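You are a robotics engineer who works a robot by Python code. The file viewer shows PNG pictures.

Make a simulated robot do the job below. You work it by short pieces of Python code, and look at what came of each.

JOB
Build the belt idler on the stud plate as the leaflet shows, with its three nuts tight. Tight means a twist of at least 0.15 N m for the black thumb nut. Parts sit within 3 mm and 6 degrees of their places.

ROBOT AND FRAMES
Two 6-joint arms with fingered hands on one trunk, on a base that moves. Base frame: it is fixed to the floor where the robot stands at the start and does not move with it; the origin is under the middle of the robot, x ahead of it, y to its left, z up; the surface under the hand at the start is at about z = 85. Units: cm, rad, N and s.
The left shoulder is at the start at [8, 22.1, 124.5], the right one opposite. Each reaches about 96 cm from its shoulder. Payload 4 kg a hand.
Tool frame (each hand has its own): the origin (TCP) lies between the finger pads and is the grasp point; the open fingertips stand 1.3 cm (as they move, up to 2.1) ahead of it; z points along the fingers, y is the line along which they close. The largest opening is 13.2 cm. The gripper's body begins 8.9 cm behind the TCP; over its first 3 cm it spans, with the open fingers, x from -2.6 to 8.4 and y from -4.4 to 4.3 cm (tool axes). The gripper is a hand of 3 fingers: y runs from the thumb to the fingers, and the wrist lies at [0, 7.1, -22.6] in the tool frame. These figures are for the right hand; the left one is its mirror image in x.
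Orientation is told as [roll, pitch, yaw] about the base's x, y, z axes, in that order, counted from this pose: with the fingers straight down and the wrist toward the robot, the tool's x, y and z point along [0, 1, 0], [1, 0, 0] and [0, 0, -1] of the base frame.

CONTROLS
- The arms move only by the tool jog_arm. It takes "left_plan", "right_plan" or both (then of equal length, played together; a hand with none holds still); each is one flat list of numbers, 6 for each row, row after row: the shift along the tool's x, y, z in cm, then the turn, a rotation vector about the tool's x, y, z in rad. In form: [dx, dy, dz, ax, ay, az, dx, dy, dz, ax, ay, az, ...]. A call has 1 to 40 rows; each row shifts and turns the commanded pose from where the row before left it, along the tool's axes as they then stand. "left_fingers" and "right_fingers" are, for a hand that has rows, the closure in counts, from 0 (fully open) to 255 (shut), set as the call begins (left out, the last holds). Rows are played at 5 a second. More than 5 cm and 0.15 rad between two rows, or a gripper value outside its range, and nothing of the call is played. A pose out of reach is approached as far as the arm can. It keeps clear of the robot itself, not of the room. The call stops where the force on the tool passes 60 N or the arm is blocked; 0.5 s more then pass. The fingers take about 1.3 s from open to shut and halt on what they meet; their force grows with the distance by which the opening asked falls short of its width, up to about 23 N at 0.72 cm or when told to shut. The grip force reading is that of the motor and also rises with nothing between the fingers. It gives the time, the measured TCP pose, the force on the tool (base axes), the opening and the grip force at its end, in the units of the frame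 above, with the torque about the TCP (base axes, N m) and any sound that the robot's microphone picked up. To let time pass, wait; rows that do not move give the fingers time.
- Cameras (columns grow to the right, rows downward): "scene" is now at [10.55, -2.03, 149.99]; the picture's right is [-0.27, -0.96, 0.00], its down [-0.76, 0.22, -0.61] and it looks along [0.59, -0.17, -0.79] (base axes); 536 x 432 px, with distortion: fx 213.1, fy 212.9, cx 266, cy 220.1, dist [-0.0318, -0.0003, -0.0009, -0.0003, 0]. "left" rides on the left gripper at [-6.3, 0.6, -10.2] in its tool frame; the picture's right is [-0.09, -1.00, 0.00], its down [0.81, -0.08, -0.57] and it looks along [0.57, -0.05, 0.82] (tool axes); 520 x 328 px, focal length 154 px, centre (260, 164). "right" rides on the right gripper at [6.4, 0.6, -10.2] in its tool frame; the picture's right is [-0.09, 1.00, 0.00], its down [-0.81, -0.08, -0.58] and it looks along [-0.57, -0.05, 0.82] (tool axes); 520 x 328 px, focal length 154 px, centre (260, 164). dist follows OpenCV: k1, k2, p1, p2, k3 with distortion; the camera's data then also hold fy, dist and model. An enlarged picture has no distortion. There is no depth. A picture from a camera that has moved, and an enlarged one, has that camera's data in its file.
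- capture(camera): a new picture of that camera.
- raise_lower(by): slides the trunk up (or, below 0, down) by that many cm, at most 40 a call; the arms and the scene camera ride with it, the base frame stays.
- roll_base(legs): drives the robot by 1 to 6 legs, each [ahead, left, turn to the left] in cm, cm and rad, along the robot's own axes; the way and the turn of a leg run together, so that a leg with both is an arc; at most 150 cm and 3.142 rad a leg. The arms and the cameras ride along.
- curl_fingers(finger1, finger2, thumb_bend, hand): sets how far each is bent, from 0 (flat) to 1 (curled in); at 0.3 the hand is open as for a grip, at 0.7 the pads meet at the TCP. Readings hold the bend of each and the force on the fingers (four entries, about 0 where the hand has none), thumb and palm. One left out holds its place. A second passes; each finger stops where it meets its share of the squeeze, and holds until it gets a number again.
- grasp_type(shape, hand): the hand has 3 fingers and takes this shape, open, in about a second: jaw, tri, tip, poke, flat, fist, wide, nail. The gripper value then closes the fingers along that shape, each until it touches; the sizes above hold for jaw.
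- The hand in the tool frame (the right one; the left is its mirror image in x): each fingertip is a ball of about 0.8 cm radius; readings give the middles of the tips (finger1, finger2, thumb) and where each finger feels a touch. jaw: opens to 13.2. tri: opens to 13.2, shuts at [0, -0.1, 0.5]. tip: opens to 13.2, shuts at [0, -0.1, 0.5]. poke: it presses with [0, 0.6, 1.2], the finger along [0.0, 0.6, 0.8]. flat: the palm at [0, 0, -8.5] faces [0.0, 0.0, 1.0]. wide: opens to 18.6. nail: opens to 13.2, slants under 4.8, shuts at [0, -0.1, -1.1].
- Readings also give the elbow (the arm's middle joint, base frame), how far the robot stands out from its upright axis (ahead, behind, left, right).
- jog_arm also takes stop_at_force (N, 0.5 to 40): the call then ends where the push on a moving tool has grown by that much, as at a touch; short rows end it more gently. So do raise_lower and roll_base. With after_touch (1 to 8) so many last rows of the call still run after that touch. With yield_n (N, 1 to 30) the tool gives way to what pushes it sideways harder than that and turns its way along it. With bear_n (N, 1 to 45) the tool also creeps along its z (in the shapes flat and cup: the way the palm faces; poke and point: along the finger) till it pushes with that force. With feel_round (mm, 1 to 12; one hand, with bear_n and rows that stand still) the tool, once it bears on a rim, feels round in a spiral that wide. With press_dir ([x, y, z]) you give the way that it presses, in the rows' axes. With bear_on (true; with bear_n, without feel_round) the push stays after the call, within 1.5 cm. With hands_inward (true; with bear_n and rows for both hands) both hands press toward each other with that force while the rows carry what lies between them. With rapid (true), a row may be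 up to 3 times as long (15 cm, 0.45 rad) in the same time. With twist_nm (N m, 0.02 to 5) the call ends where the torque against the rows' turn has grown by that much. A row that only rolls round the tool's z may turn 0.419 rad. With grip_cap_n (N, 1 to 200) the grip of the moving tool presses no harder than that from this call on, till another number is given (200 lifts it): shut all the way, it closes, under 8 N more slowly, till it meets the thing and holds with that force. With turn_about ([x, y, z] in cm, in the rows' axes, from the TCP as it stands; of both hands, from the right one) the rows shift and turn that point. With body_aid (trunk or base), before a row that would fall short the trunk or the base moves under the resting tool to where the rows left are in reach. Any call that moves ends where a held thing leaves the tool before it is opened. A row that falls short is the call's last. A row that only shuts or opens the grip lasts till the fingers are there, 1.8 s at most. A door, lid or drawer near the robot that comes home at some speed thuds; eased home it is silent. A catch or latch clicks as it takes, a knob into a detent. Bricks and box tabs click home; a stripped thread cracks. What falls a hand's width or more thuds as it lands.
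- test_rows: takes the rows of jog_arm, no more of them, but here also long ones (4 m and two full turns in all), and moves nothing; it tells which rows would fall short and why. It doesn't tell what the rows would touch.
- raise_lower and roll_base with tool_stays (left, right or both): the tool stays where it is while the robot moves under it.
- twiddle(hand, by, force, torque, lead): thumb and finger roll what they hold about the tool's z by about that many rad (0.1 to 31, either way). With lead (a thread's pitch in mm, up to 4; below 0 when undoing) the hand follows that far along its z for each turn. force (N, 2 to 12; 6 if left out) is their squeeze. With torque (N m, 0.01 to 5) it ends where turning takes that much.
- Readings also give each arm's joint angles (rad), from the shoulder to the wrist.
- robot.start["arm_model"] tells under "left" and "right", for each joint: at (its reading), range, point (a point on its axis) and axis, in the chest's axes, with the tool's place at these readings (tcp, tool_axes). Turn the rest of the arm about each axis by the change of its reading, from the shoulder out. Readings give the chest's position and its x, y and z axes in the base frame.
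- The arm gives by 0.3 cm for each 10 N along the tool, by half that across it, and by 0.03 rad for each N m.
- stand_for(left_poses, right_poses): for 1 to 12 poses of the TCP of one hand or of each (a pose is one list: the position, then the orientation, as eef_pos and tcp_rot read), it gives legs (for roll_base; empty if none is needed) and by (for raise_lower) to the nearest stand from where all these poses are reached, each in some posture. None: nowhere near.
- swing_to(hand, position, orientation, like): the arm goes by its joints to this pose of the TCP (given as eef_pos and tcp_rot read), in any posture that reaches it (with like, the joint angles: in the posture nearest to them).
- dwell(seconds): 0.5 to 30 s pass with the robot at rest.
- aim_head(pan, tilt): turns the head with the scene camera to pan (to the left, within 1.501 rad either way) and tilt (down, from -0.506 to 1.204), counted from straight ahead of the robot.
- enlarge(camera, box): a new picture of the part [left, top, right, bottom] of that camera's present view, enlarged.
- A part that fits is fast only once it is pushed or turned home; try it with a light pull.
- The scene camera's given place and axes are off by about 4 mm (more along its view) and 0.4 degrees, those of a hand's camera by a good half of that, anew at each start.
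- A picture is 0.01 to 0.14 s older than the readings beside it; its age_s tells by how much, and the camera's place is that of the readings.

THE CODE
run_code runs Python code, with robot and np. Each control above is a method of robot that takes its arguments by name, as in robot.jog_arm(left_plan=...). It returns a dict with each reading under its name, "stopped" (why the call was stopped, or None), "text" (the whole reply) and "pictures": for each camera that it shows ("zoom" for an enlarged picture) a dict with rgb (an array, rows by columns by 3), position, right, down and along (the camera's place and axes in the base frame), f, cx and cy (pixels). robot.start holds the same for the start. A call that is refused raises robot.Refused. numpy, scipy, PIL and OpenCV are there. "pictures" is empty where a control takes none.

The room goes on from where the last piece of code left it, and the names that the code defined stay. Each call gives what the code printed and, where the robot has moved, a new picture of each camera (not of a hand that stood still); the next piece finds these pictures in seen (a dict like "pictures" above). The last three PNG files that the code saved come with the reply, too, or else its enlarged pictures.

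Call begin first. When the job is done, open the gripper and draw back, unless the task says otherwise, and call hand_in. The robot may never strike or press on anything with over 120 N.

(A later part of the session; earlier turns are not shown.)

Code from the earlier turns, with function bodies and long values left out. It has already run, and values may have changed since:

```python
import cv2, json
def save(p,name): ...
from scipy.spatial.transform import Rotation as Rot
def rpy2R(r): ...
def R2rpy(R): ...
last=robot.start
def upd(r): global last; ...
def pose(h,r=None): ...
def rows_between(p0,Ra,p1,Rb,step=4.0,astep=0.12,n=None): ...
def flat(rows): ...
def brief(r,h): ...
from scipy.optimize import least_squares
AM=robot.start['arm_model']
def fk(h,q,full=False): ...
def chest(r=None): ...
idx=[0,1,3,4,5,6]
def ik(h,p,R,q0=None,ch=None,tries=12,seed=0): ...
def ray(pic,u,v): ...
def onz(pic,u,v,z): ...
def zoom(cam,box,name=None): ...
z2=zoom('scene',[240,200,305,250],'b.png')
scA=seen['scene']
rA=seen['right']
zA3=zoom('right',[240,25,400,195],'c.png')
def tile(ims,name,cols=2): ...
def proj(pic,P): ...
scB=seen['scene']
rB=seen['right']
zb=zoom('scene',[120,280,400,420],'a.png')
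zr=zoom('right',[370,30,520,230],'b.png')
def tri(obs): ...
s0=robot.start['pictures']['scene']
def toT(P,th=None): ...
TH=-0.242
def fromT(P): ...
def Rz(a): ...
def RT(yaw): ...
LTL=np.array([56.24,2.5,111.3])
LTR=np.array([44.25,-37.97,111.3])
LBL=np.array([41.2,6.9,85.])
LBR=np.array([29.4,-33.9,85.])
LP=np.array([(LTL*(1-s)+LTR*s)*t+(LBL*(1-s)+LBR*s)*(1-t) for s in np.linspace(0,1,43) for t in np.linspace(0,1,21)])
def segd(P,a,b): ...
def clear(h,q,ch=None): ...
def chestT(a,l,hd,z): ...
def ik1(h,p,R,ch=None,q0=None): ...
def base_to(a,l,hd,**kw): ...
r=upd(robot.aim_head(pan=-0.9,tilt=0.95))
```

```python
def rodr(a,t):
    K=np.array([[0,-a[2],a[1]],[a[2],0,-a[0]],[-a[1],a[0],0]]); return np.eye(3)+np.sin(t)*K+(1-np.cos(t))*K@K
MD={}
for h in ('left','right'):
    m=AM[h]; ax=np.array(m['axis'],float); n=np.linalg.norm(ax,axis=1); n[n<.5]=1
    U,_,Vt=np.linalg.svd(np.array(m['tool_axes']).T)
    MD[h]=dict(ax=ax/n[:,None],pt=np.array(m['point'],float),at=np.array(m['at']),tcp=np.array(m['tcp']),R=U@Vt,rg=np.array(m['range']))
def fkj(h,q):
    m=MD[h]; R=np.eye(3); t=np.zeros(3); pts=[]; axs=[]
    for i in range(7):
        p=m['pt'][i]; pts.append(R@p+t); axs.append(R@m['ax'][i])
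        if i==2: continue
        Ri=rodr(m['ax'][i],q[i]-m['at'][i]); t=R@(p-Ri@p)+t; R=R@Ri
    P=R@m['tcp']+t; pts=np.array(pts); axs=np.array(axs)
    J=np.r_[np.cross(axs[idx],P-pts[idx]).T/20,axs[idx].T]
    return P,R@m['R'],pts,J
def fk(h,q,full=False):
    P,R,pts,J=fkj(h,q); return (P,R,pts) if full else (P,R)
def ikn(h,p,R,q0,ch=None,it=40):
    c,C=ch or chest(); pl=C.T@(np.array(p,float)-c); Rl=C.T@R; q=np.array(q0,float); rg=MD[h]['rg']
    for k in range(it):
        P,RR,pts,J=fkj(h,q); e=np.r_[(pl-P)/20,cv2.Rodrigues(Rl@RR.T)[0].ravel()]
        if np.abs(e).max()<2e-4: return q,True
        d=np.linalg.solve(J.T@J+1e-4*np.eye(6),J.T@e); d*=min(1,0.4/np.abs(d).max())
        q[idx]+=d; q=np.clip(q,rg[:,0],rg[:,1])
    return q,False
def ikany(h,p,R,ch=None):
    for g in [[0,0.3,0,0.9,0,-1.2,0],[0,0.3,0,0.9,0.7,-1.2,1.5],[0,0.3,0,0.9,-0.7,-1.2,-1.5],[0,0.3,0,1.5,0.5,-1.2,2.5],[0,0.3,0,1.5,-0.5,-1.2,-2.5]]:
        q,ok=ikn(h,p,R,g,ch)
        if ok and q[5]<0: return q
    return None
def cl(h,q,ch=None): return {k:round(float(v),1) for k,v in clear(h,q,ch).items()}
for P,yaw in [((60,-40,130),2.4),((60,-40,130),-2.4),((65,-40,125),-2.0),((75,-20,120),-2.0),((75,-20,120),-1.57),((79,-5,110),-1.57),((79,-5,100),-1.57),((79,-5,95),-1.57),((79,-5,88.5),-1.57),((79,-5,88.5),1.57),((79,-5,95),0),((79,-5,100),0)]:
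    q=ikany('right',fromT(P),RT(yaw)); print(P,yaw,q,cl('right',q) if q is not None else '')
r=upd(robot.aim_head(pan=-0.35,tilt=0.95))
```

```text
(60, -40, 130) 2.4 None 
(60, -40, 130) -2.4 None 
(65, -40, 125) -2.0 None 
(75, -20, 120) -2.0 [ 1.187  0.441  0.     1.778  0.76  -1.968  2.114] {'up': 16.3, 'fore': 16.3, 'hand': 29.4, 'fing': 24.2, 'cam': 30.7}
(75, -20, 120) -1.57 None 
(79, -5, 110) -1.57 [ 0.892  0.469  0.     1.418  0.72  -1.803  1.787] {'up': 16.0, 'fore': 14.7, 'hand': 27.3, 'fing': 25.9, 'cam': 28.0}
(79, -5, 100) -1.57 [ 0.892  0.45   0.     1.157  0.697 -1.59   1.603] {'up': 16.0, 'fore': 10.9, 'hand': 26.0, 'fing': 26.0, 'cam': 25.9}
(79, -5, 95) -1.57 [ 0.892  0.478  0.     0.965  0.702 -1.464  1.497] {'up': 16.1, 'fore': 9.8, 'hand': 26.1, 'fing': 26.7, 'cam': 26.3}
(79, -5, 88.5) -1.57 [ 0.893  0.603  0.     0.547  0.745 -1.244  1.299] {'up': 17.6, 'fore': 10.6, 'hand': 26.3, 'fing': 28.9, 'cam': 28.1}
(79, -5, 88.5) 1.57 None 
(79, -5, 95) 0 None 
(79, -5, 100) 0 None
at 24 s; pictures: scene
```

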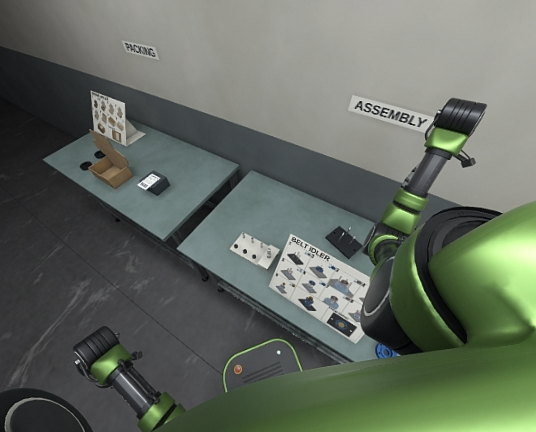

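```python
def fkw(h,q,ch=None):
    c,C=ch or chest(); P,R=fk(h,q); return C@P+c,C@R
def swingq(h,q):
    P,R=fkw(h,q)
    r=upd(robot.swing_to(hand=h,position=[float(x) for x in P],orientation=[float(x) for x in R2rpy(R)],like=[float(x) for x in q]))
    print(toT(r[h+'_eef_pos']),r[h+'_joint angles'],r['stopped']); return r
seq=[[0.3,0.6,0,1.75,2.8,1.85,0.25],[0.3,0.6,0,1.75,2.6,1.0,0.6],[0.3,0.6,0,1.75,2.2,0.3,1.0],[0.3,0.6,0,1.75,1.7,-0.4,1.5],[0.3,0.6,0,1.75,1.1,-1.1,1.9],[0.3,0.5,0,1.75,0.7,-1.85,2.2]]
for q in seq:
    P,R=fkw('right',q); print(toT(P),R[:,2],cl('right',q))
try:
    for q in seq: swingq('right',q)
except robot.Refused as e: print(e)
```

```text
[ 71.521  14.488 126.77 ] [-0.141 -0.094 -0.986] {'up': 19.2, 'fore': 19.2, 'hand': 31.5, 'fing': 23.4, 'cam': 32.9}
[ 87.043  21.486 138.221] [ 0.685  0.081 -0.724] {'up': 19.2, 'fore': 19.2, 'hand': 40.8, 'fing': 42.9, 'cam': 42.8}
[ 88.418  25.64  154.493] [ 0.969  0.226 -0.103] {'up': 19.2, 'fore': 19.2, 'hand': 40.8, 'fing': 51.3, 'cam': 50.6}
[ 78.529  35.231 158.569] [0.757 0.648 0.08 ] {'up': 19.2, 'fore': 19.2, 'hand': 40.8, 'fing': 51.3, 'cam': 50.5}
[ 72.947  38.217 142.895] [ 0.547  0.654 -0.522] {'up': 19.2, 'fore': 19.2, 'hand': 40.7, 'fing': 42.4, 'cam': 42.6}
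[ 65.35   23.658 122.544] [ 0.059  0.034 -0.998] {'up': 18.5, 'fore': 18.5, 'hand': 24.9, 'fing': 17.8, 'cam': 26.6}
[ 71.494  14.434 126.7  ] [0.304, 0.597, 0.0, 1.763, 2.803, 1.854, 0.246] None
[ 87.072  21.637 138.21 ] [0.302, 0.6, 0.0, 1.754, 2.606, 1.004, 0.595] None
[ 88.416  25.831 154.47 ] [0.302, 0.599, 0.0, 1.756, 2.222, 0.302, 0.977] None
[ 78.518  35.429 158.48 ] [0.3, 0.597, 0.0, 1.756, 1.705, -0.396, 1.491] None
[ 72.927  38.467 142.84 ] [0.302, 0.599, 0.0, 1.754, 1.105, -1.101, 1.901] None
[ 65.318  23.889 122.54 ] [0.302, 0.497, 0.0, 1.758, 0.703, -1.854, 2.201] None
at 36 s; pictures: scene, right
```

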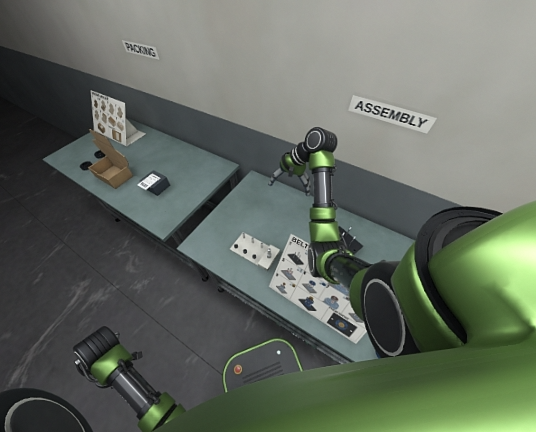

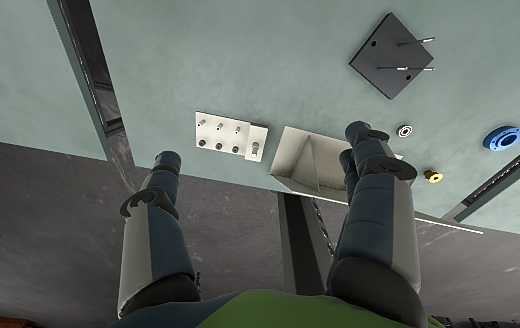

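```python
H='right'
def check(h,rows,minclear=7.0,verbose=True):
    p,R=pose(h); q=np.array(last[h+'_joint angles'],float); worst={}; okall=True; q4=9
    for k,row in enumerate(rows):
        p=p+R@np.array(row[:3]); R=R@Rot.from_rotvec(row[3:]).as_matrix()
        q,ok=ikn(h,p,R,q)
        if not ok:
            okall=False; print('row',k,'IK fails',q,toT(p)); break
        q4=min(q4,q[3])
        for kk,v in clear(h,q).items(): worst[kk]=min(worst.get(kk,99),round(float(v),1))
    good=okall and worst['up']>minclear+2 and worst['fore']>minclear and worst['hand']>minclear and worst['cam']>4
    if verbose or not good: print('check',good,worst,'q',q)
    return good
def go(*wps,h=None,step=3.5,astep=0.12,minclear=7.0,dry=False,verbose=False,**kw):
    h=h or H
    p,R=pose(h); rows=[]
    for (P,RR) in wps:
        P=p if P is None else np.array(P,float); RR=R if RR is None else RR
        rows+=rows_between(p,R,P,RR,step,astep); p,R=P,RR
    if not check(h,rows,minclear,verbose or dry): raise RuntimeError('path check failed')
    if dry: return
    for i in range(0,len(rows),40):
        r=upd(robot.jog_arm(**{h+'_plan':flat(rows[i:i+40])},**kw))
        if r['stopped']: print('STOPPED',r['stopped']); break
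    return r
def T(a,l,z): return fromT([a,l,z])
def st(r=None,h=None):
    h=h or H; r=r or last; p,R=pose(h,r); e=R2rpy(R)
    print('t',r['time'],'T',toT(p),'rp',e[:2],'yawT %.3f'%((e[2]-TH+np.pi)%(2*np.pi)-np.pi),'F',r[h+'_wrist_force'],'M',r[h+'_moment'],'w',r[h+'_gripper_width'],'gf',r[h+'_finger forces'],'stop:',r['stopped'])
def fingers(c,n=1,h=None,**kw):
    h=h or H
    return upd(robot.jog_arm(**{h+'_plan':[0.0]*6*n,h+'_fingers':c},**kw))
r=go((T(72,20,112),RT(-1.57)),verbose=True); st()
ims=[]
for sh in ('jaw','tri','tip','nail'):
    upd(robot.grasp_type(shape=sh,hand='right'))
    for c in (0,100,180,220,255):
        r=fingers(c)
        print(sh,c,r['right_gripper_width'],r['right_fingertips'],r['right_bend'])
        if c in (100,220): ims.append(r['pictures']['right']['rgb'] if 'right' in r['pictures'] else robot.capture(camera='right')['pictures']['right']['rgb'])
tile(ims,'a.png')
```

```text
check True {'up': 17.7, 'fore': 14.8, 'hand': 21.3, 'fing': 16.9, 'cam': 22.4} q [ 0.409  0.469  0.     1.474  0.601 -1.565  2.181]
t 37.1 T [ 72.389  19.908 112.09 ] rp [-0.004  0.004] yawT -1.570 F [-0.2, 0.5, 0.7] M [0.0, -0.04, 0.0] w 13.19 gf [0.1, 0.1, 0.0, 0.0, 0.1, 0.0] stop: None
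jaw 0 13.19 [[1.26, 7.38, 0.52], [-1.23, 7.44, 0.47], [-0.06, -7.52, 0.42]] [0.3, 0.3, 0.3]
jaw 100 8.16 [[1.18, 4.83, 0.51], [-1.22, 4.8, 0.55], [-0.05, -4.89, 0.51]] [0.46, 0.46, 0.45]
jaw 180 3.87 [[1.19, 2.76, 0.47], [-1.2, 2.65, 0.48], [0.03, -2.87, 0.39]] [0.58, 0.58, 0.58]
jaw 220 1.87 [[1.17, 1.61, 0.37], [-1.24, 1.57, 0.43], [-0.04, -1.52, 0.29]] [0.66, 0.66, 0.65]
jaw 255 0.01 [[1.19, 0.22, 0.26], [-1.17, 0.2, 0.32], [-0.02, -0.15, 0.13]] [0.73, 0.73, 0.74]
tri 0 13.2 [[1.23, 7.41, 0.51], [-1.22, 7.43, 0.53], [0.02, -7.53, 0.39]] [0.3, 0.3, 0.27]
tri 100 8.1 [[1.24, 4.84, 0.51], [-1.22, 4.82, 0.49], [0.03, -4.83, 0.45]] [0.46, 0.46, 0.45]
tri 180 3.78 [[1.24, 2.66, 0.54], [-1.22, 2.62, 0.42], [-0.07, -2.88, 0.52]] [0.58, 0.58, 0.59]
tri 220 1.76 [[1.17, 1.62, 0.54], [-1.27, 1.6, 0.44], [0.02, -1.78, 0.37]] [0.65, 0.65, 0.65]
tri 255 0.01 [[1.15, 0.2, 0.33], [-1.19, 0.13, 0.44], [-0.07, 0.03, 0.06]] [0.72, 0.72, 0.72]
tip 0 13.13 [[1.14, 7.39, 0.45], [-1.22, 7.37, 0.5], [0.0, -7.46, 0.47]] [0.3, 0.3, 0.27]
tip 100 8.1 [[1.13, 4.69, 0.61], [-1.16, 4.73, 0.53], [0.02, -5.01, 0.37]] [0.46, 0.46, 0.45]
tip 180 3.78 [[1.25, 2.75, 0.5], [-1.28, 2.62, 0.42], [0.02, -2.8, 0.42]] [0.58, 0.58, 0.58]
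tip 220 1.95 [[1.16, 1.75, 0.46], [-1.2, 1.71, 0.56], [0.02, -1.71, 0.22]] [0.65, 0.65, 0.64]
tip 255 0.0 [[1.14, 0.29, 0.36], [-1.17, 0.39, 0.4], [-0.07, -0.03, 0.23]] [0.72, 0.72, 0.71]
nail 0 13.07 [[1.26, 7.35, 0.57], [-1.26, 7.39, 0.47], [0.06, -7.51, 0.43]] [0.3, 0.3, 0.3]
nail 100 8.09 [[1.28, 4.84, 0.45], [-1.17, 4.8, 0.47], [-0.02, -4.85, 0.5]] [0.46, 0.46, 0.45]
nail 180 3.82 [[1.22, 2.68, -1.09], [-1.29, 2.67, -1.1], [0.05, -2.81, -1.26]] [0.63, 0.63, 0.48]
nail 220 1.86 [[1.22, 1.77, -1.12], [-1.23, 1.71, -1.08], [-0.03, -1.72, -1.21]] [0.7, 0.7, 0.49]
nail 255 0.02 [[1.18, 0.23, -1.24], [-1.21, 0.2, -1.32], [0.01, -0.16, -1.56]] [0.78, 0.78, 0.62]
at 66 s; pictures: scene, right, a.png
```

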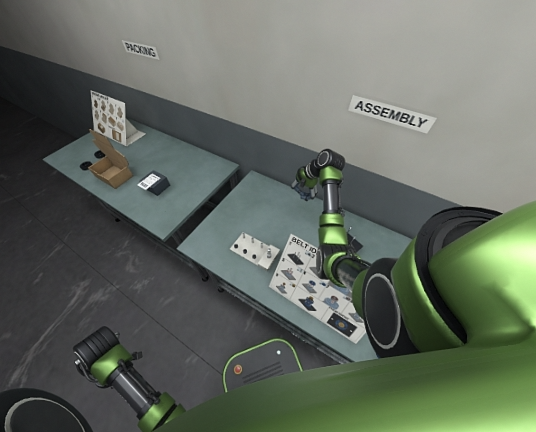

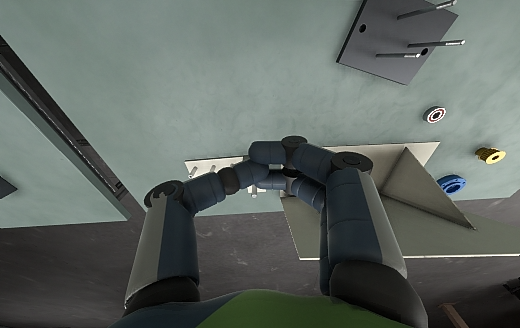

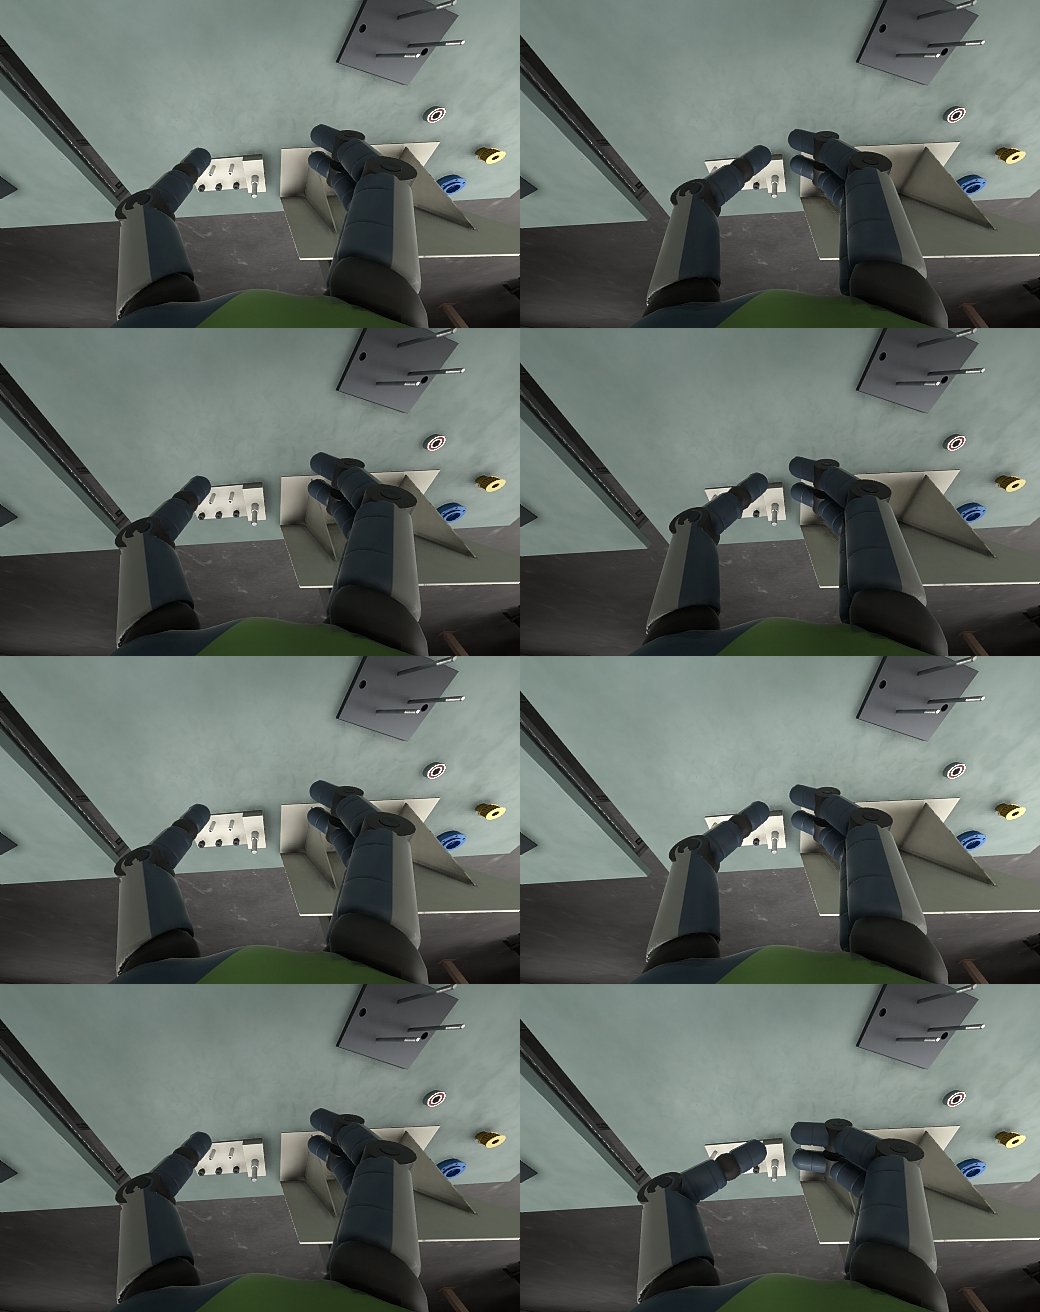

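```python
def mosaic(cam,center,nx=2,ny=2,S=6.0):
    W,Hh=(536,432) if cam=='scene' else (520,328)
    bw,bh=W/S,Hh/S
    l0=float(np.clip(center[0]-nx*bw/2,0,W-nx*bw)); t0=float(np.clip(center[1]-ny*bh/2,0,Hh-ny*bh))
    out=np.zeros((Hh*ny,W*nx,3),np.uint8); base=None
    for j in range(ny):
        for i in range(nx):
            p=zoom(cam,[l0+i*bw,t0+j*bh,min(W,l0+(i+1)*bw),min(Hh,t0+(j+1)*bh)])
            if base is None: base=dict(p)
            im=p['rgb']
            s=base['f']/p['f']
            M=np.array([[s,0,base['cx']-s*p['cx']+0.5*(s-1)-i*W],[0,s,base['cy']-s*p['cy']+0.5*(s-1)-j*Hh]])
            if abs(s-1)>1e-4 or np.abs(M[:,2]).max()>0.3: print('tile off',s,M[:,2],im.shape)
            out[j*Hh:(j+1)*Hh,i*W:(i+1)*W]=cv2.warpAffine(im,M,(W,Hh),borderMode=cv2.BORDER_REPLICATE)
    base['rgb']=out; base['cx']-=0.5; base['cy']-=0.5
    if cam!='scene':
        base['tp'],base['tR']=pose(cam); base['q']=np.array(last[cam+'_joint angles']); base['hand']=cam
    return base
upd(robot.grasp_type(shape='jaw',hand='right'))
r=go((T(78,5,106),RT(-1.57)),(T(80,-5,100),RT(-1.57)),verbose=True); st()
r=upd(robot.dwell(seconds=0.5)); st()
pic=robot.capture(camera='right')['pictures']['right']
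c=proj(pic,T(79.3,-5.1,89)); print(c)
m=mosaic('right',c,2,3); save(m,'a.png'); print({k:v for k,v in m.items() if k!='rgb'})
```

```text
check True {'up': 16.2, 'fore': 11.7, 'hand': 21.7, 'fing': 19.5, 'cam': 22.7} q [ 0.895  0.486  0.     1.096  0.698 -1.573  1.585]
t 71.5 T [79.809 -4.938 99.56 ] rp [0. 0.] yawT -1.569 F [0.1, -0.6, 0.5] M [0.01, 0.03, 0.0] w 13.17 gf [0.0, 0.1, 0.0, 0.0, 0.0, 0.1] stop: None
t 72.0 T [79.794 -4.962 99.55 ] rp [ 0.002 -0.002] yawT -1.569 F [-0.2, -0.5, -0.1] M [0.0, 0.01, -0.03] w 13.17 gf [0.1, 0.0, 0.0, 0.1, 0.0, 0.0] stop: None
[261.037 117.901]
tile off 1.0 [-0.5  0. ] (328, 520, 3)
tile off 0.998595353862777 [ 0.321 -0.082] (328, 520, 3)
tile off 0.9997836434443964 [-0.401 -0.305] (328, 520, 3)
tile off 1.0 [ 0.  -0.6] (328, 520, 3)
tile off 1.0 [-0.5 -0.6] (328, 520, 3)
{'position': array([ 82.32, -26.04, 109.72]), 'right': array([-0.329, -0.945,  0.002]), 'down': array([-0.773,  0.27 ,  0.574]), 'along': array([-0.542,  0.187, -0.819]), 'f': 924.2, 'cx': 513.1, 'cy': 767.6, 'age_s': 0.046, 'tp': array([ 76.28, -23.94,  99.55]), 'tR': array([[ 0.971, -0.238,  0.001],
       [-0.238, -0.971, -0.002],
       [ 0.002,  0.002, -1.   ]]), 'q': array([ 0.894,  0.478,  0.   ,  1.101,  0.696, -1.567,  1.581]), 'hand': 'right'}
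at 72 s; pictures: scene, right, a.png
```

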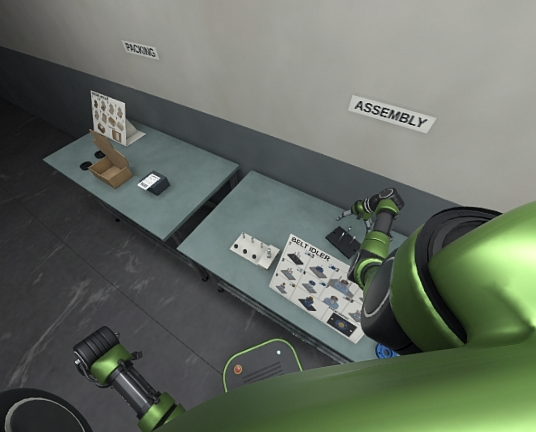

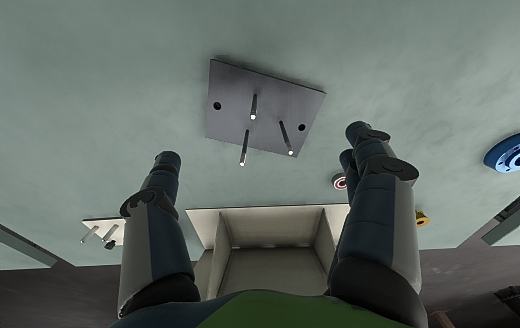

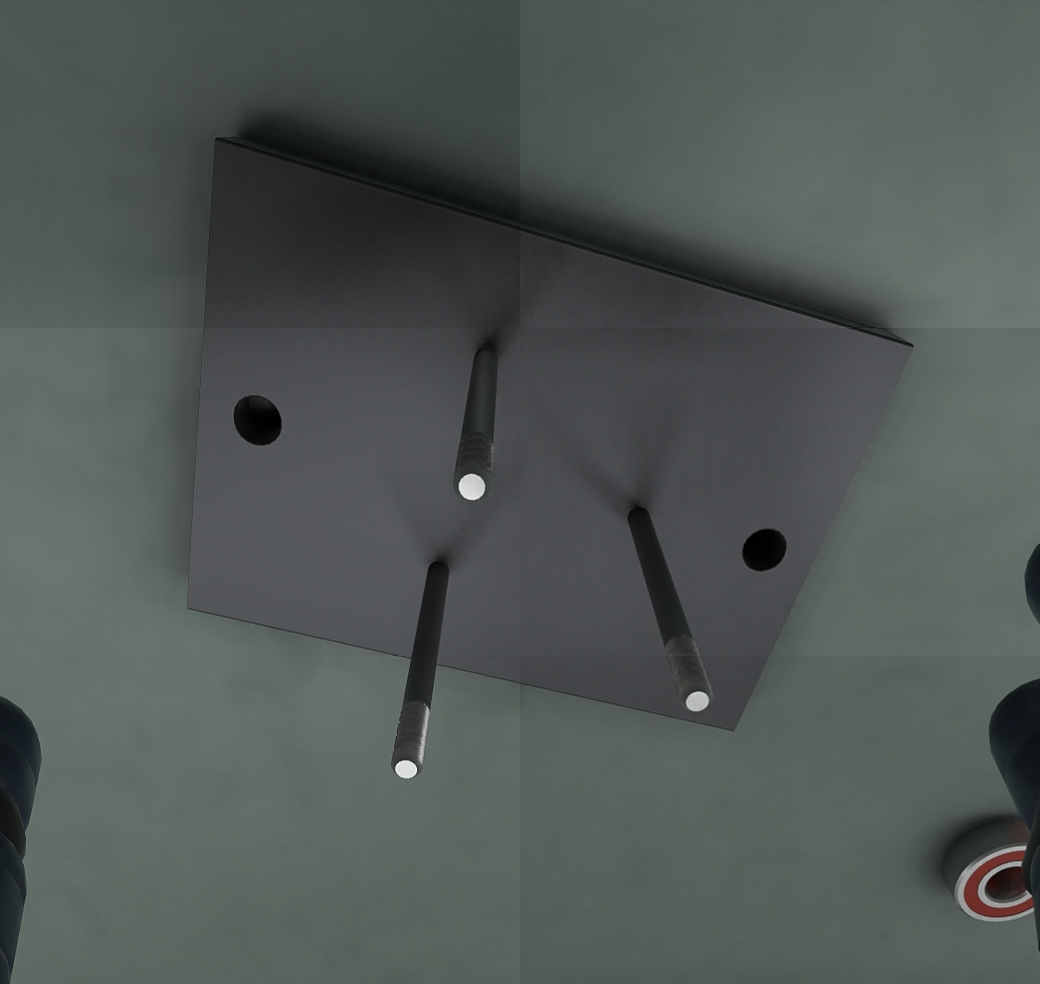

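```python
def mosaic(cam,center,nx=2,ny=2):
    W,Hh=(536,432) if cam=='scene' else (520,328)
    bw,bh=(89.3,72.0) if cam=='scene' else (86.6,54.6)
    l0=round(float(np.clip(center[0]-nx*bw/2,0,W-nx*bw-0.1)),1); t0=round(float(np.clip(center[1]-ny*bh/2,0,Hh-ny*bh-0.1)),1)
    out=np.zeros((Hh*ny,W*nx,3),np.uint8); base=None
    for j in range(ny):
        for i in range(nx):
            p=zoom(cam,[round(x,1) for x in (l0+i*bw,t0+j*bh,l0+(i+1)*bw,t0+(j+1)*bh)])
            if base is None: base=dict(p)
            im=p['rgb']; s=base['f']/p['f']
            M=np.array([[s,0,base['cx']-s*p['cx']+0.5*(s-1)-i*W],[0,s,base['cy']-s*p['cy']+0.5*(s-1)-j*Hh]])
            if abs(s-1)>3e-3 or np.abs(M[:,2]).max()>2: print('tile off',s,M[:,2],im.shape)
            out[j*Hh:(j+1)*Hh,i*W:(i+1)*W]=cv2.warpAffine(im,M,(W,Hh),borderMode=cv2.BORDER_REPLICATE)
    base['rgb']=out; base['cx']-=0.5; base['cy']-=0.5
    if cam!='scene':
        base['tp'],base['tR']=pose(cam); base['q']=np.array(last[cam+'_joint angles']); base['hand']=cam
    return base
def settle(n=4,h=None):
    h=h or H; ps=[];Rs=[];Fs=[]
    for k in range(n):
        r=upd(robot.dwell(seconds=0.5)); p,R=pose(h); ps.append(p); Rs.append(R)
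    return np.array(ps),np.array([R2rpy(R) for R in Rs])
ps,es=settle(6); print(ps,es)
def goq(P,R,h=None,minz=None,dry=False,minclear=7.0,q1=None):
    h=h or H
    q0=np.array(last[h+'_joint angles'],float)
    if q1 is None: q1=ikany(h,P,R)
    if q1 is None: raise RuntimeError('no IK')
    n=int(np.ceil(np.abs(q1-q0).max()/0.07))+1
    p,Rc=pose(h); pa,Ra=fkw(h,q0); rows=[]; zs=[]
    dp=p-pa; dR=Rot.from_matrix(Rc@Ra.T).as_rotvec()
    for k in range(1,n+1):
        s=k/n; pn,Rn=fkw(h,q0+(q1-q0)*s); pn=pn+dp*(1-s); Rn=Rot.from_rotvec(dR*(1-s)).as_matrix()@Rn
        rows+=rows_between(p,Rc,pn,Rn,4,0.13); p,Rc=pn,Rn
        zs.append(min((pn+Rn@[0,y,1.3])[2] for y in (-8,8)))
    print('goq rows',len(rows),'min tip z',round(min(zs),1))
    if minz and min(zs)<minz: raise RuntimeError('too low')
    if not check(h,rows,minclear,True): raise RuntimeError('path check failed')
    if dry: return
    for i in range(0,len(rows),40):
        r=upd(robot.jog_arm(**{h+'_plan':flat(rows[i:i+40])}))
        if r['stopped']: print('STOPPED',r['stopped']); break
    return r
def look(P,nx=2,ny=3,cam=None):
    cam=cam or H
    upd(robot.dwell(seconds=0.5))
    pic=robot.capture(camera=cam)['pictures'][cam]
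    return mosaic(cam,proj(pic,P),nx,ny)
PL=T(79.3,-5.1,89)
views=[m]
def RTt(yaw,tx=0,ty=0): return RT(yaw)@Rot.from_rotvec([tx,ty,0]).as_matrix()
for P,R in [((79,-5,98),RT(-1.0)),((80,-5,98),RT(-2.1)),((80,-5,100),RTt(-1.57,0,0.3)),((80,-5,100),RTt(-1.57,0,-0.25)),((80,-5,101),RTt(-1.57,0.25,0)),((80,-5,101),RTt(-1.57,-0.25,0)),((82,-5,107),RT(-1.57))]:
    try:
        go((T(*P),R)); views.append(look(PL)); st()
    except RuntimeError as e: print(P,e)
tile([cv2.resize(v['rgb'],None,fx=1/3,fy=1/3,interpolation=cv2.INTER_AREA) for v in views],'a.png',4)
```

```text
[[ 76.28 -23.91  99.57]
 [ 76.28 -23.91  99.56]
 [ 76.28 -23.92  99.56]
 [ 76.28 -23.91  99.56]
 [ 76.28 -23.92  99.56]
 [ 76.28 -23.92  99.56]] [[ 0.002 -0.002 -1.811]
 [ 0.002 -0.002 -1.811]
 [ 0.002 -0.002 -1.811]
 [ 0.002 -0.002 -1.811]
 [ 0.002 -0.002 -1.811]
 [ 0.002 -0.002 -1.811]]
t 77.2 T [78.887 -5.125 98.26 ] rp [ 0.001 -0.003] yawT -1.004 F [0.2, 0.8, 0.0] M [-0.01, 0.0, 0.02] w 13.17 gf [0.1, 0.1, 0.0, 0.0, 0.0, 0.0] stop: None
t 80.3 T [79.976 -5.031 98.15 ] rp [-0.001 -0.002] yawT -2.099 F [-0.1, 0.1, 0.1] M [-0.02, -0.02, 0.01] w 13.17 gf [0.0, 0.1, 0.1, 0.1, 0.1, 0.0] stop: None
t 82.6 T [ 79.952  -4.975 100.01 ] rp [0.297 0.002] yawT -1.574 F [-0.1, 0.3, 0.1] M [-0.01, -0.03, -0.02] w 13.17 gf [0.0, 0.0, 0.1, 0.0, 0.0, 0.0] stop: None
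t 84.8 T [80.071 -4.915 99.99 ] rp [-0.245 -0.002] yawT -1.567 F [0.2, -0.7, -0.1] M [-0.01, 0.01, 0.02] w 13.17 gf [0.1, 0.1, 0.0, 0.0, 0.0, 0.0] stop: None
t 86.4 T [ 79.784  -5.088 100.88 ] rp [-0.005  0.25 ] yawT -1.572 F [-0.1, -0.4, 0.6] M [0.0, -0.01, -0.03] w 13.17 gf [0.0, 0.0, 0.1, 0.1, 0.0, 0.0] stop: None
t 88.5 T [ 80.265  -4.99  101.07 ] rp [ 0.003 -0.242] yawT -1.571 F [0.2, -0.2, 0.5] M [-0.01, 0.04, -0.06] w 13.17 gf [0.1, 0.0, 0.1, 0.0, 0.0, 0.1] stop: None
t 90.2 T [ 82.016  -4.908 106.97 ] rp [-0.002 -0.004] yawT -1.571 F [-0.3, -0.5, 0.6] M [0.02, -0.02, -0.03] w 13.17 gf [0.1, 0.0, 0.0, 0.0, 0.1, 0.0] stop: None
at 90 s; pictures: scene, right, a.png
```

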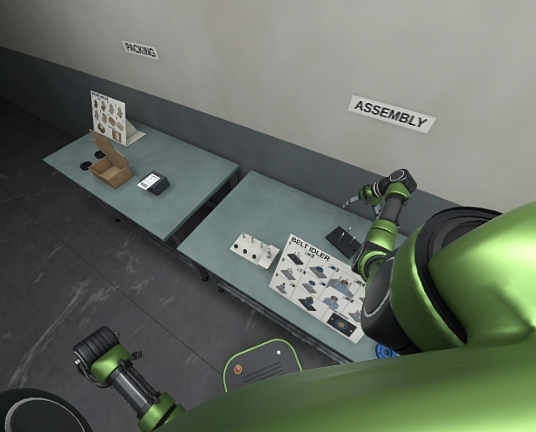

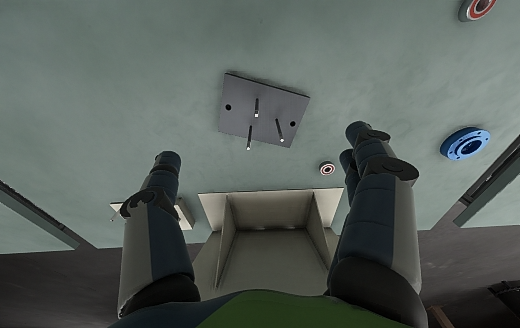

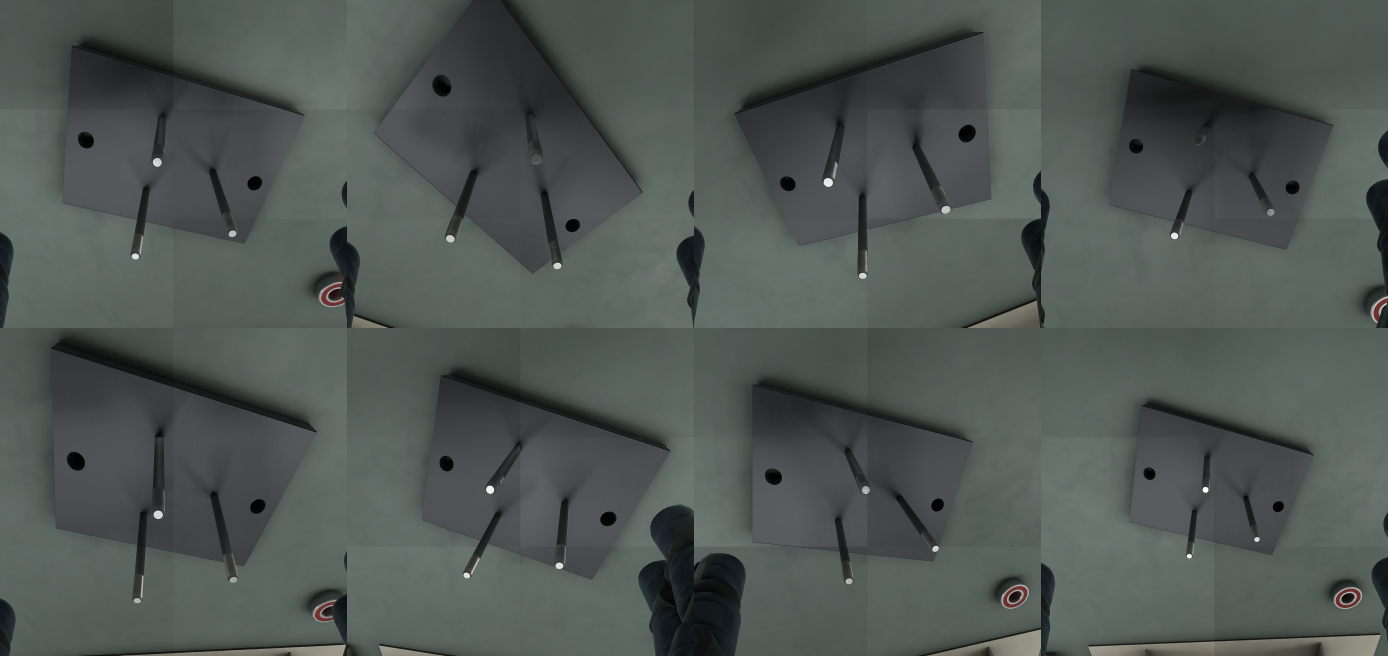

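```python
try:
    goq(T(79,-7,103),RT(1.57),minz=99)
    views.append(look(PL)); st()
    for P,R in [((79,-5,98.5),RT(1.57)),((78,-5,98.5),RT(1.0)),((80,-5,99),RT(2.1)),((79,-5,100),RTt(1.57,0,-0.2))]:
        try:
            go((T(*P),R)); views.append(look(PL)); st()
        except RuntimeError as e: print(P,e)
except RuntimeError as e: print(e)
tile([cv2.resize(v['rgb'],None,fx=1/3,fy=1/3,interpolation=cv2.INTER_AREA) for v in views[8:]],'a.png',4)
```

```text
goq rows 46 min tip z 99.1
check True {'up': 16.7, 'fore': 12.7, 'hand': 26.1, 'fing': 26.0, 'cam': 19.7} q [ 0.672  0.5    0.     1.159 -0.696 -1.788 -1.447]
t 101.0 T [ 78.903  -6.985 103.07 ] rp [-0.003  0.002] yawT 1.575 F [0.1, 0.8, 0.0] M [0.03, -0.01, -0.04] w 13.17 gf [0.0, 0.1, 0.1, 0.0, 0.1, 0.0] stop: None
t 102.4 T [78.962 -5.261 98.62 ] rp [-0.002  0.004] yawT 1.566 F [-1.1, -0.2, 0.4] M [-0.01, 0.03, -0.02] w 13.17 gf [0.0, 0.1, 0.0, 0.1, 0.0, 0.0] stop: None
t 104.5 T [77.939 -4.833 98.17 ] rp [ 0.001 -0.002] yawT 1.001 F [0.1, 0.5, 0.2] M [0.02, -0.02, 0.02] w 13.17 gf [0.0, 0.1, 0.0, 0.1, 0.0, 0.0] stop: None
t 107.6 T [80.078 -4.903 99.18 ] rp [ 0.005 -0.005] yawT 2.095 F [0.1, 0.4, -0.6] M [-0.03, 0.0, 0.0] w 13.17 gf [0.1, 0.0, 0.0, 0.0, 0.0, 0.0] stop: None
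t 109.6 T [78.851 -5.02  99.91 ] rp [-0.206  0.001] yawT 1.576 F [0.3, 0.7, -0.1] M [-0.02, -0.01, 0.0] w 13.17 gf [0.0, 0.0, 0.0, 0.0, 0.0, 0.0] stop: None
at 110 s; pictures: scene, right, a.png
```

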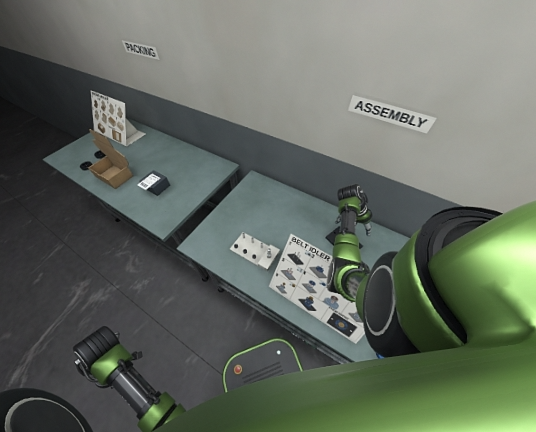

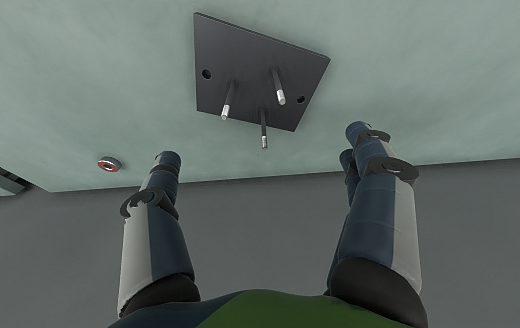

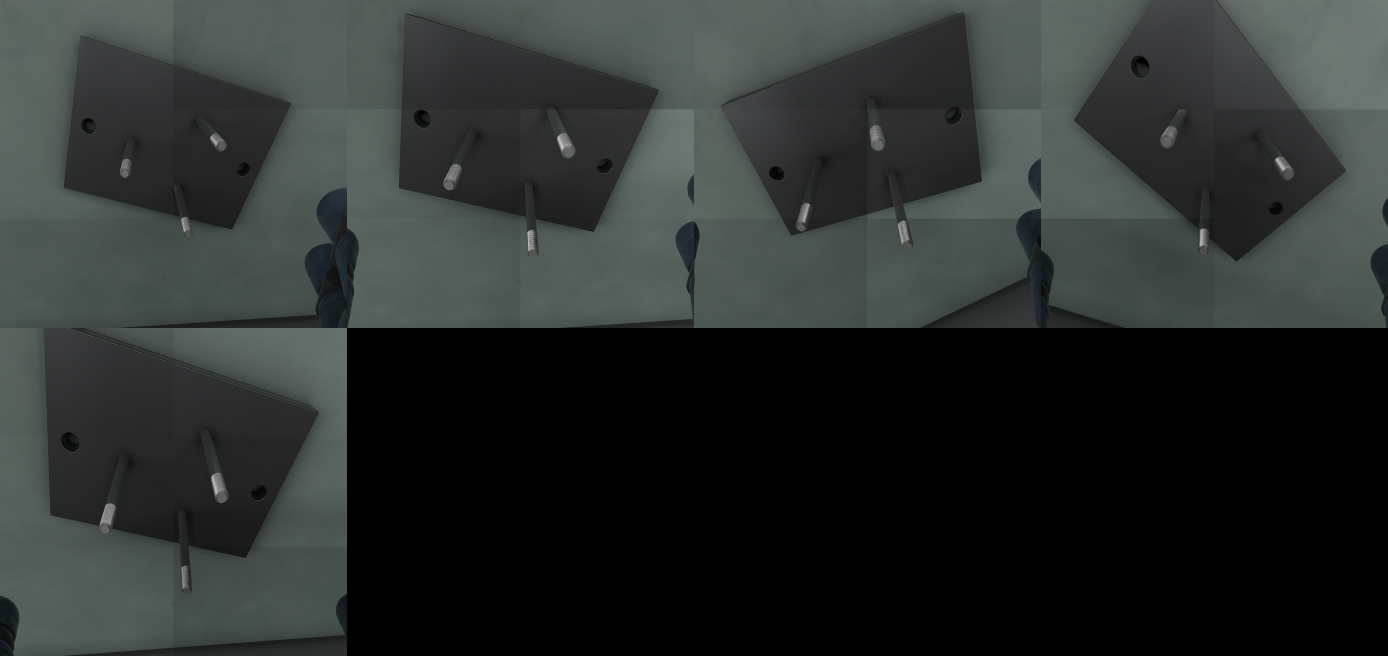

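```python
from scipy.ndimage import map_coordinates, gaussian_filter
ann=[None,
[(536,159),(450,238),(557,265),(441,86),(573,225)],
[(828,182),(863,275),(946,209),(788,184),(967,133)],
[(1200,139),(1174,236),(1270,212),(1136,146),(1293,187)],
[(158,514),(137,600),(233,579),(76,461),(258,506)],
[(490,489),(467,575),(559,565),(446,463),(608,519)],
[(866,489),(849,581),(935,549),(773,476),(937,505)],
[(1205,489),(1189,555),(1256,539),(1149,473),(1278,506)],
[(188,234),(222,146),(125,173),(243,169),(88,125)],
[(533,252),(570,152),(450,185),(604,166),(422,118)],
[(909,243),(878,145),(801,226),(953,115),(776,173)],
[(1203,250),(1288,174),(1167,142),(1276,208),(1140,66)],
[(187,588),(222,497),(105,527),(259,492),(70,441)]]
obs=[np.array([(471.5,487),(406,769),(697,701),(257,420),(764,549)])]
for k in range(1,13):
    kk=k%8; obs.append((np.array(ann[k],float)-[347*(kk%4),328*(kk//4)])*3+1)
# nominal mount
Cn=np.mean([v['tR'].T@np.array([v['right'],v['down'],v['along']]).T for v in views],0); U,_,Vt=np.linalg.svd(Cn); Cn=U@Vt
cn=np.mean([v['tR'].T@(v['position']-v['tp']) for v in views],0)
print(cn,Cn.T); print(np.std([v['tR'].T@(v['position']-v['tp']) for v in views],0))
HE=np.zeros(6)
def campose(v,he=None):
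    he=HE if he is None else he
    Rc=np.array([v['right'],v['down'],v['along']]).T; U,_,Vt=np.linalg.svd(Rc); Rc=U@Vt
    return np.array(v['position'])+Rc@he[:3], Rc@Rot.from_rotvec(he[3:6]).as_matrix()
def prj(v,P,cp=None):
    o,Rc=cp or campose(v); d=(np.asarray(P,float)-o)@Rc
    return np.stack([v['cx']+v['f']*d[...,0]/d[...,2],v['cy']+v['f']*d[...,1]/d[...,2]],-1)
def bundle(obs,x0,wt=None):
    def f(x):
        return np.concatenate([((prj(v,x[6:].reshape(-1,3),campose(v,x[:6]))-o)*(1 if wt is None else wt[k][:,None])).ravel() for k,(v,o) in enumerate(zip(views,obs))])
    s=least_squares(f,x0,loss='soft_l1',f_scale=2); return s.x,f(s.x).reshape(len(obs),-1,2)
X0=np.array([tri([(v,*o[j]) for v,o in zip(views,obs)])[0] for j in range(5)])
x,res=bundle(obs,np.r_[np.zeros(6),X0.ravel()])
print(x[:6]); print(np.array([toT(P) for P in x[6:].reshape(-1,3)])); print(res.mean(1).T, res.std())
```

```text
[  6.384   0.603 -10.109] [[-0.093  0.996 -0.   ]
 [-0.815 -0.076 -0.575]
 [-0.572 -0.053  0.818]]
[0.08  0.088 0.096]
[ 0.11  -0.333 -0.163 -0.009 -0.006  0.007]
[[ 81.765  -4.612  95.367]
 [ 76.596  -2.694  95.466]
 [ 77.521  -8.14   95.416]
 [ 80.939   1.103  86.362]
 [ 76.322 -11.439  86.334]]
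[[ 1.756  0.59  -4.533  0.114  2.233 -1.829  4.916 -1.864  1.658  1.004 -3.621 -0.309 -1.045]
 [ 1.042 -3.694 -0.008  4.947 -0.176 -0.585 -1.472  1.087 -1.262  3.075 -1.105  1.455 -0.892]] 2.7364240502099166
at 110 s; pictures: none, as the robot has not moved
```

```python
def grads(v,sig=1.0):
    if 'G' not in v:
        im=np.sqrt(v['rgb'].astype(np.float32)+4)*12
        im=cv2.GaussianBlur(im,(0,0),sig)
        v['G']=(cv2.Sobel(im,cv2.CV_32F,1,0,ksize=3)/8,cv2.Sobel(im,cv2.CV_32F,0,1,ksize=3)/8)
    return v['G']
def samp(img,pts):
    sh=pts.shape[:-1]; p=pts.reshape(-1,2).astype(np.float32); n=len(p); W=1024; pad=(-n)%W
    p=np.r_[p,np.zeros((pad,2),np.float32)].reshape(-1,W,2)
    out=cv2.remap(img,p[...,0],p[...,1],cv2.INTER_LINEAR,borderMode=cv2.BORDER_CONSTANT,borderValue=0)
    return out.reshape(-1,img.shape[2])[:n].reshape(*sh,-1)
def circ(C,r,n=48,R=np.eye(3),t=None):
    t=np.linspace(0,2*np.pi,n,endpoint=False) if t is None else t
    return np.asarray(C,float)+r*(np.outer(np.cos(t),R[:,0])+np.outer(np.sin(t),R[:,1]))
def normals(p):
    d=np.roll(p,-1,0)-np.roll(p,1,0); n=np.c_[d[:,1],-d[:,0]]; return n/np.linalg.norm(n,axis=1)[:,None]
def escore(v,pts,nrm,cap=12):
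    gx,gy=grads(v); g=samp(gx,pts)*nrm[...,0:1]+samp(gy,pts)*nrm[...,1:2]
    return np.sqrt(np.minimum(np.linalg.norm(g,axis=-1),cap*3)).mean(-1)
def fit2d(v,C,r,uv0,w=5,cp=None):
    p=prj(v,circ(C,r),cp); c=prj(v,C,cp); n=normals(p); p=p-c; best=np.array(uv0,float)
    for ww,s in ((w,1),(1,0.2)):
        g=np.arange(-ww,ww+1e-6,s); D=np.stack(np.meshgrid(g,g),-1).reshape(-1,2)+best
        sc=escore(v,p[None]+D[:,None],np.broadcast_to(n,(len(D),)+n.shape)); best=D[sc.argmax()]
    return best,sc.max()
HE=x[:6].copy(); X=x[6:].reshape(-1,3)
for j,rr in ((0,np.arange(0.17,0.32,0.01)),(3,np.arange(0.42,0.58,0.01))):
    print([(round(float(r_),2),round(float(np.mean([fit2d(views[k],X[j],r_,obs[k][j])[1] for k in (0,2,4,5)])),2)) for r_ in rr])
```

```text
[(0.17, 3.48), (0.18, 4.5), (0.19, 5.8), (0.2, 6.0), (0.21, 6.0), (0.22, 5.84), (0.23, 4.49), (0.24, 3.56), (0.25, 3.27), (0.26, 3.08), (0.27, 3.03), (0.28, 2.99), (0.29, 2.87), (0.3, 2.65), (0.31, 2.56)]
[(0.42, 2.95), (0.43, 3.04), (0.44, 3.08), (0.45, 3.11), (0.46, 3.16), (0.47, 3.19), (0.48, 3.26), (0.49, 3.34), (0.5, 3.43), (0.51, 3.56), (0.52, 3.7), (0.53, 3.89), (0.54, 4.12), (0.55, 4.51), (0.56, 5.01), (0.57, 5.38)]
at 110 s; pictures: none, as the robot has not moved
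```

```python
def escore(v,pts,nrm,cap=40):
    gx,gy=grads(v); g=samp(gx,pts)*nrm[...,0:1]+samp(gy,pts)*nrm[...,1:2]
    return np.sqrt(np.minimum(np.linalg.norm(g,axis=-1),cap*3)).mean(-1)
for j,rr in ((0,np.arange(0.19,0.225,0.005)),(3,np.arange(0.55,0.65,0.01))):
    print([(round(float(r_),3),round(float(np.mean([fit2d(views[k],X[j],r_,obs[k][j])[1] for k in (0,2,4,5)])),2)) for r_ in rr])
obs2=[];scs=[]
for v,o in zip(views,obs):
    f=[fit2d(v,X[j],0.207 if j<3 else 0.59,o[j]) for j in range(5)]
    obs2.append(np.array([a for a,b in f])); scs.append([b for a,b in f])
scs=np.array(scs); print(scs.T)
def full(x):
    he=x[:6]; cx,cy,ang,rb,zt,zp,rh=x[6:13]
    P=np.array([[cx+rb*np.cos(ang+a),cy+rb*np.sin(ang+a),zt] for a in (2*np.pi/3,4*np.pi/3,0)]+[[cx-rh*np.cos(ang),cy-rh*np.sin(ang),zp],[cx+rh*np.cos(ang),cy+rh*np.sin(ang),zp]])
    out=[]
    for k,(v,o) in enumerate(zip(views,obs2)):
        d=x[13+6*k:19+6*k]; oc,Rc=campose(v,he)
        out.append(((prj(v,P,(oc+d[:3],Rot.from_rotvec(d[3:]).as_matrix()@Rc))-o)/0.5).ravel())
    return np.r_[np.concatenate(out),(x[13:].reshape(-1,6)/[.06,.06,.06,.002,.002,.002]).ravel()]
cc=X[:3].mean(0); ang0=np.arctan2(*(X[2]-cc)[[1,0]])
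s=least_squares(full,np.r_[HE,cc[:2],ang0,3.2,95.4,86.3,6.7,np.zeros(6*13)],loss='soft_l1',f_scale=2)
xs=s.x; cov=np.linalg.pinv(s.jac.T@s.jac)
np.set_printoptions(precision=4)
print(xs[:13]); print(np.sqrt(np.diag(cov))[:13]); print('pix',np.abs(full(xs)[:130]*0.5).reshape(13,10).max(1)); print(xs[13:].reshape(-1,6))
np.set_printoptions(precision=3)
```

```text
[(0.19, 5.89), (0.195, 6.41), (0.2, 6.74), (0.205, 6.87), (0.21, 6.77), (0.215, 6.45), (0.22, 5.93), (0.225, 5.26)]
[(0.55, 4.52), (0.56, 5.04), (0.57, 5.44), (0.58, 5.65), (0.59, 5.61), (0.6, 5.31), (0.61, 4.79), (0.62, 4.11), (0.63, 3.48), (0.64, 3.14)]
[[6.563 2.74  6.942 2.527 6.863 7.072 5.859 7.045 2.376 2.054 1.898 2.476 2.67 ]
 [6.412 6.193 6.245 6.77  5.659 6.277 5.99  6.574 2.83  2.623 2.866 2.545 3.206]
 [6.077 6.275 6.051 4.772 5.185 6.619 6.565 6.754 3.415 3.461 3.73  2.968 2.884]
 [5.5   4.809 5.621 4.96  5.679 5.641 5.556 5.825 3.252 3.319 3.202 3.415 2.943]
 [5.687 6.072 5.688 5.347 5.546 5.875 6.146 6.038 3.721 4.061 4.287 3.997 3.556]]
[  0.0804  -0.0703  -0.0069  -0.0011  -0.0023   0.0022  75.1534 -23.8658  -2.1599   3.1073  95.8119  86.7337   6.5442]
[0.0341 0.0841 0.1526 0.0014 0.0024 0.0033 0.0209 0.0192 0.004  0.0252 0.1423 0.1809 0.0532]
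pix [ 0.1436  0.2206  0.1946  0.5401  0.2683  0.2191  0.153   0.2558  0.2528  0.4364  6.0488  0.192  13.5574]
[[-0.0141 -0.0207  0.0012  0.0003 -0.0007  0.0004]
 [ 0.0721 -0.0205 -0.0741  0.0007 -0.0006 -0.0001]
 [ 0.057   0.0325  0.0008  0.0007 -0.0009 -0.0003]
 [-0.0803  0.0305 -0.0061 -0.0014 -0.0021 -0.0007]
 [ 0.0036 -0.0502  0.0798 -0.0005 -0.0005  0.0009]
 [ 0.0494  0.0449  0.0329  0.001  -0.0004 -0.0016]
 [-0.0199 -0.1252 -0.0029 -0.0011 -0.0009  0.0012]
 [-0.02    0.0599 -0.0367  0.0015 -0.0005  0.0003]
 [-0.0021  0.0363  0.0472  0.0012 -0.0009  0.0002]
 [ 0.0643  0.004  -0.0912 -0.0007 -0.003  -0.    ]
 [-0.0569 -0.0344 -0.0143  0.0003 -0.0023 -0.0012]
 [ 0.0124 -0.0028  0.0292 -0.0005  0.0003 -0.0006]
 [-0.0662  0.0143  0.0216 -0.0012 -0.0026  0.0014]]
at 110 s; pictures: none, as the robot has not moved
```

```python
HE=xs[:6].copy()
PC=np.array([xs[6],xs[7],xs[11]]); PANG=xs[8]; RB=xs[9]; ZT=xs[10]; ZP=xs[11]
print(toT(PC),np.degrees(PANG-TH))
go((T(79,-8,104),RT(1.57)))
goq(T(81,-12,106),RT(-1.8),minz=99)
go((T(75,-35,104),RT(-2.1)),(T(68,-50.5,97),RT(-2.3)),verbose=True); st()
vh=look(T(67.8,-50.5,87),2,2); save(vh,'a.png')
```

```text
[78.683 -5.16  86.734] -109.88947298222345
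goq rows 48 min tip z 99.6
check True {'up': 16.3, 'fore': 13.1, 'hand': 26.7, 'fing': 26.6, 'cam': 20.3} q [ 1.019  0.474  0.     1.287  0.694 -1.642  1.78 ]
check True {'up': 16.3, 'fore': 11.9, 'hand': 24.6, 'fing': 24.4, 'cam': 24.8} q [ 1.748  0.608  0.     0.8    0.694 -1.518  1.379]
t 125.0 T [ 67.833 -50.31   97.02 ] rp [0.    0.002] yawT -2.299 F [0.4, -0.7, 1.0] M [-0.02, -0.02, 0.0] w 13.17 gf [0.0, 0.0, 0.0, 0.0, 0.0, 0.1] stop: None
at 126 s; pictures: scene, right, a.png
```

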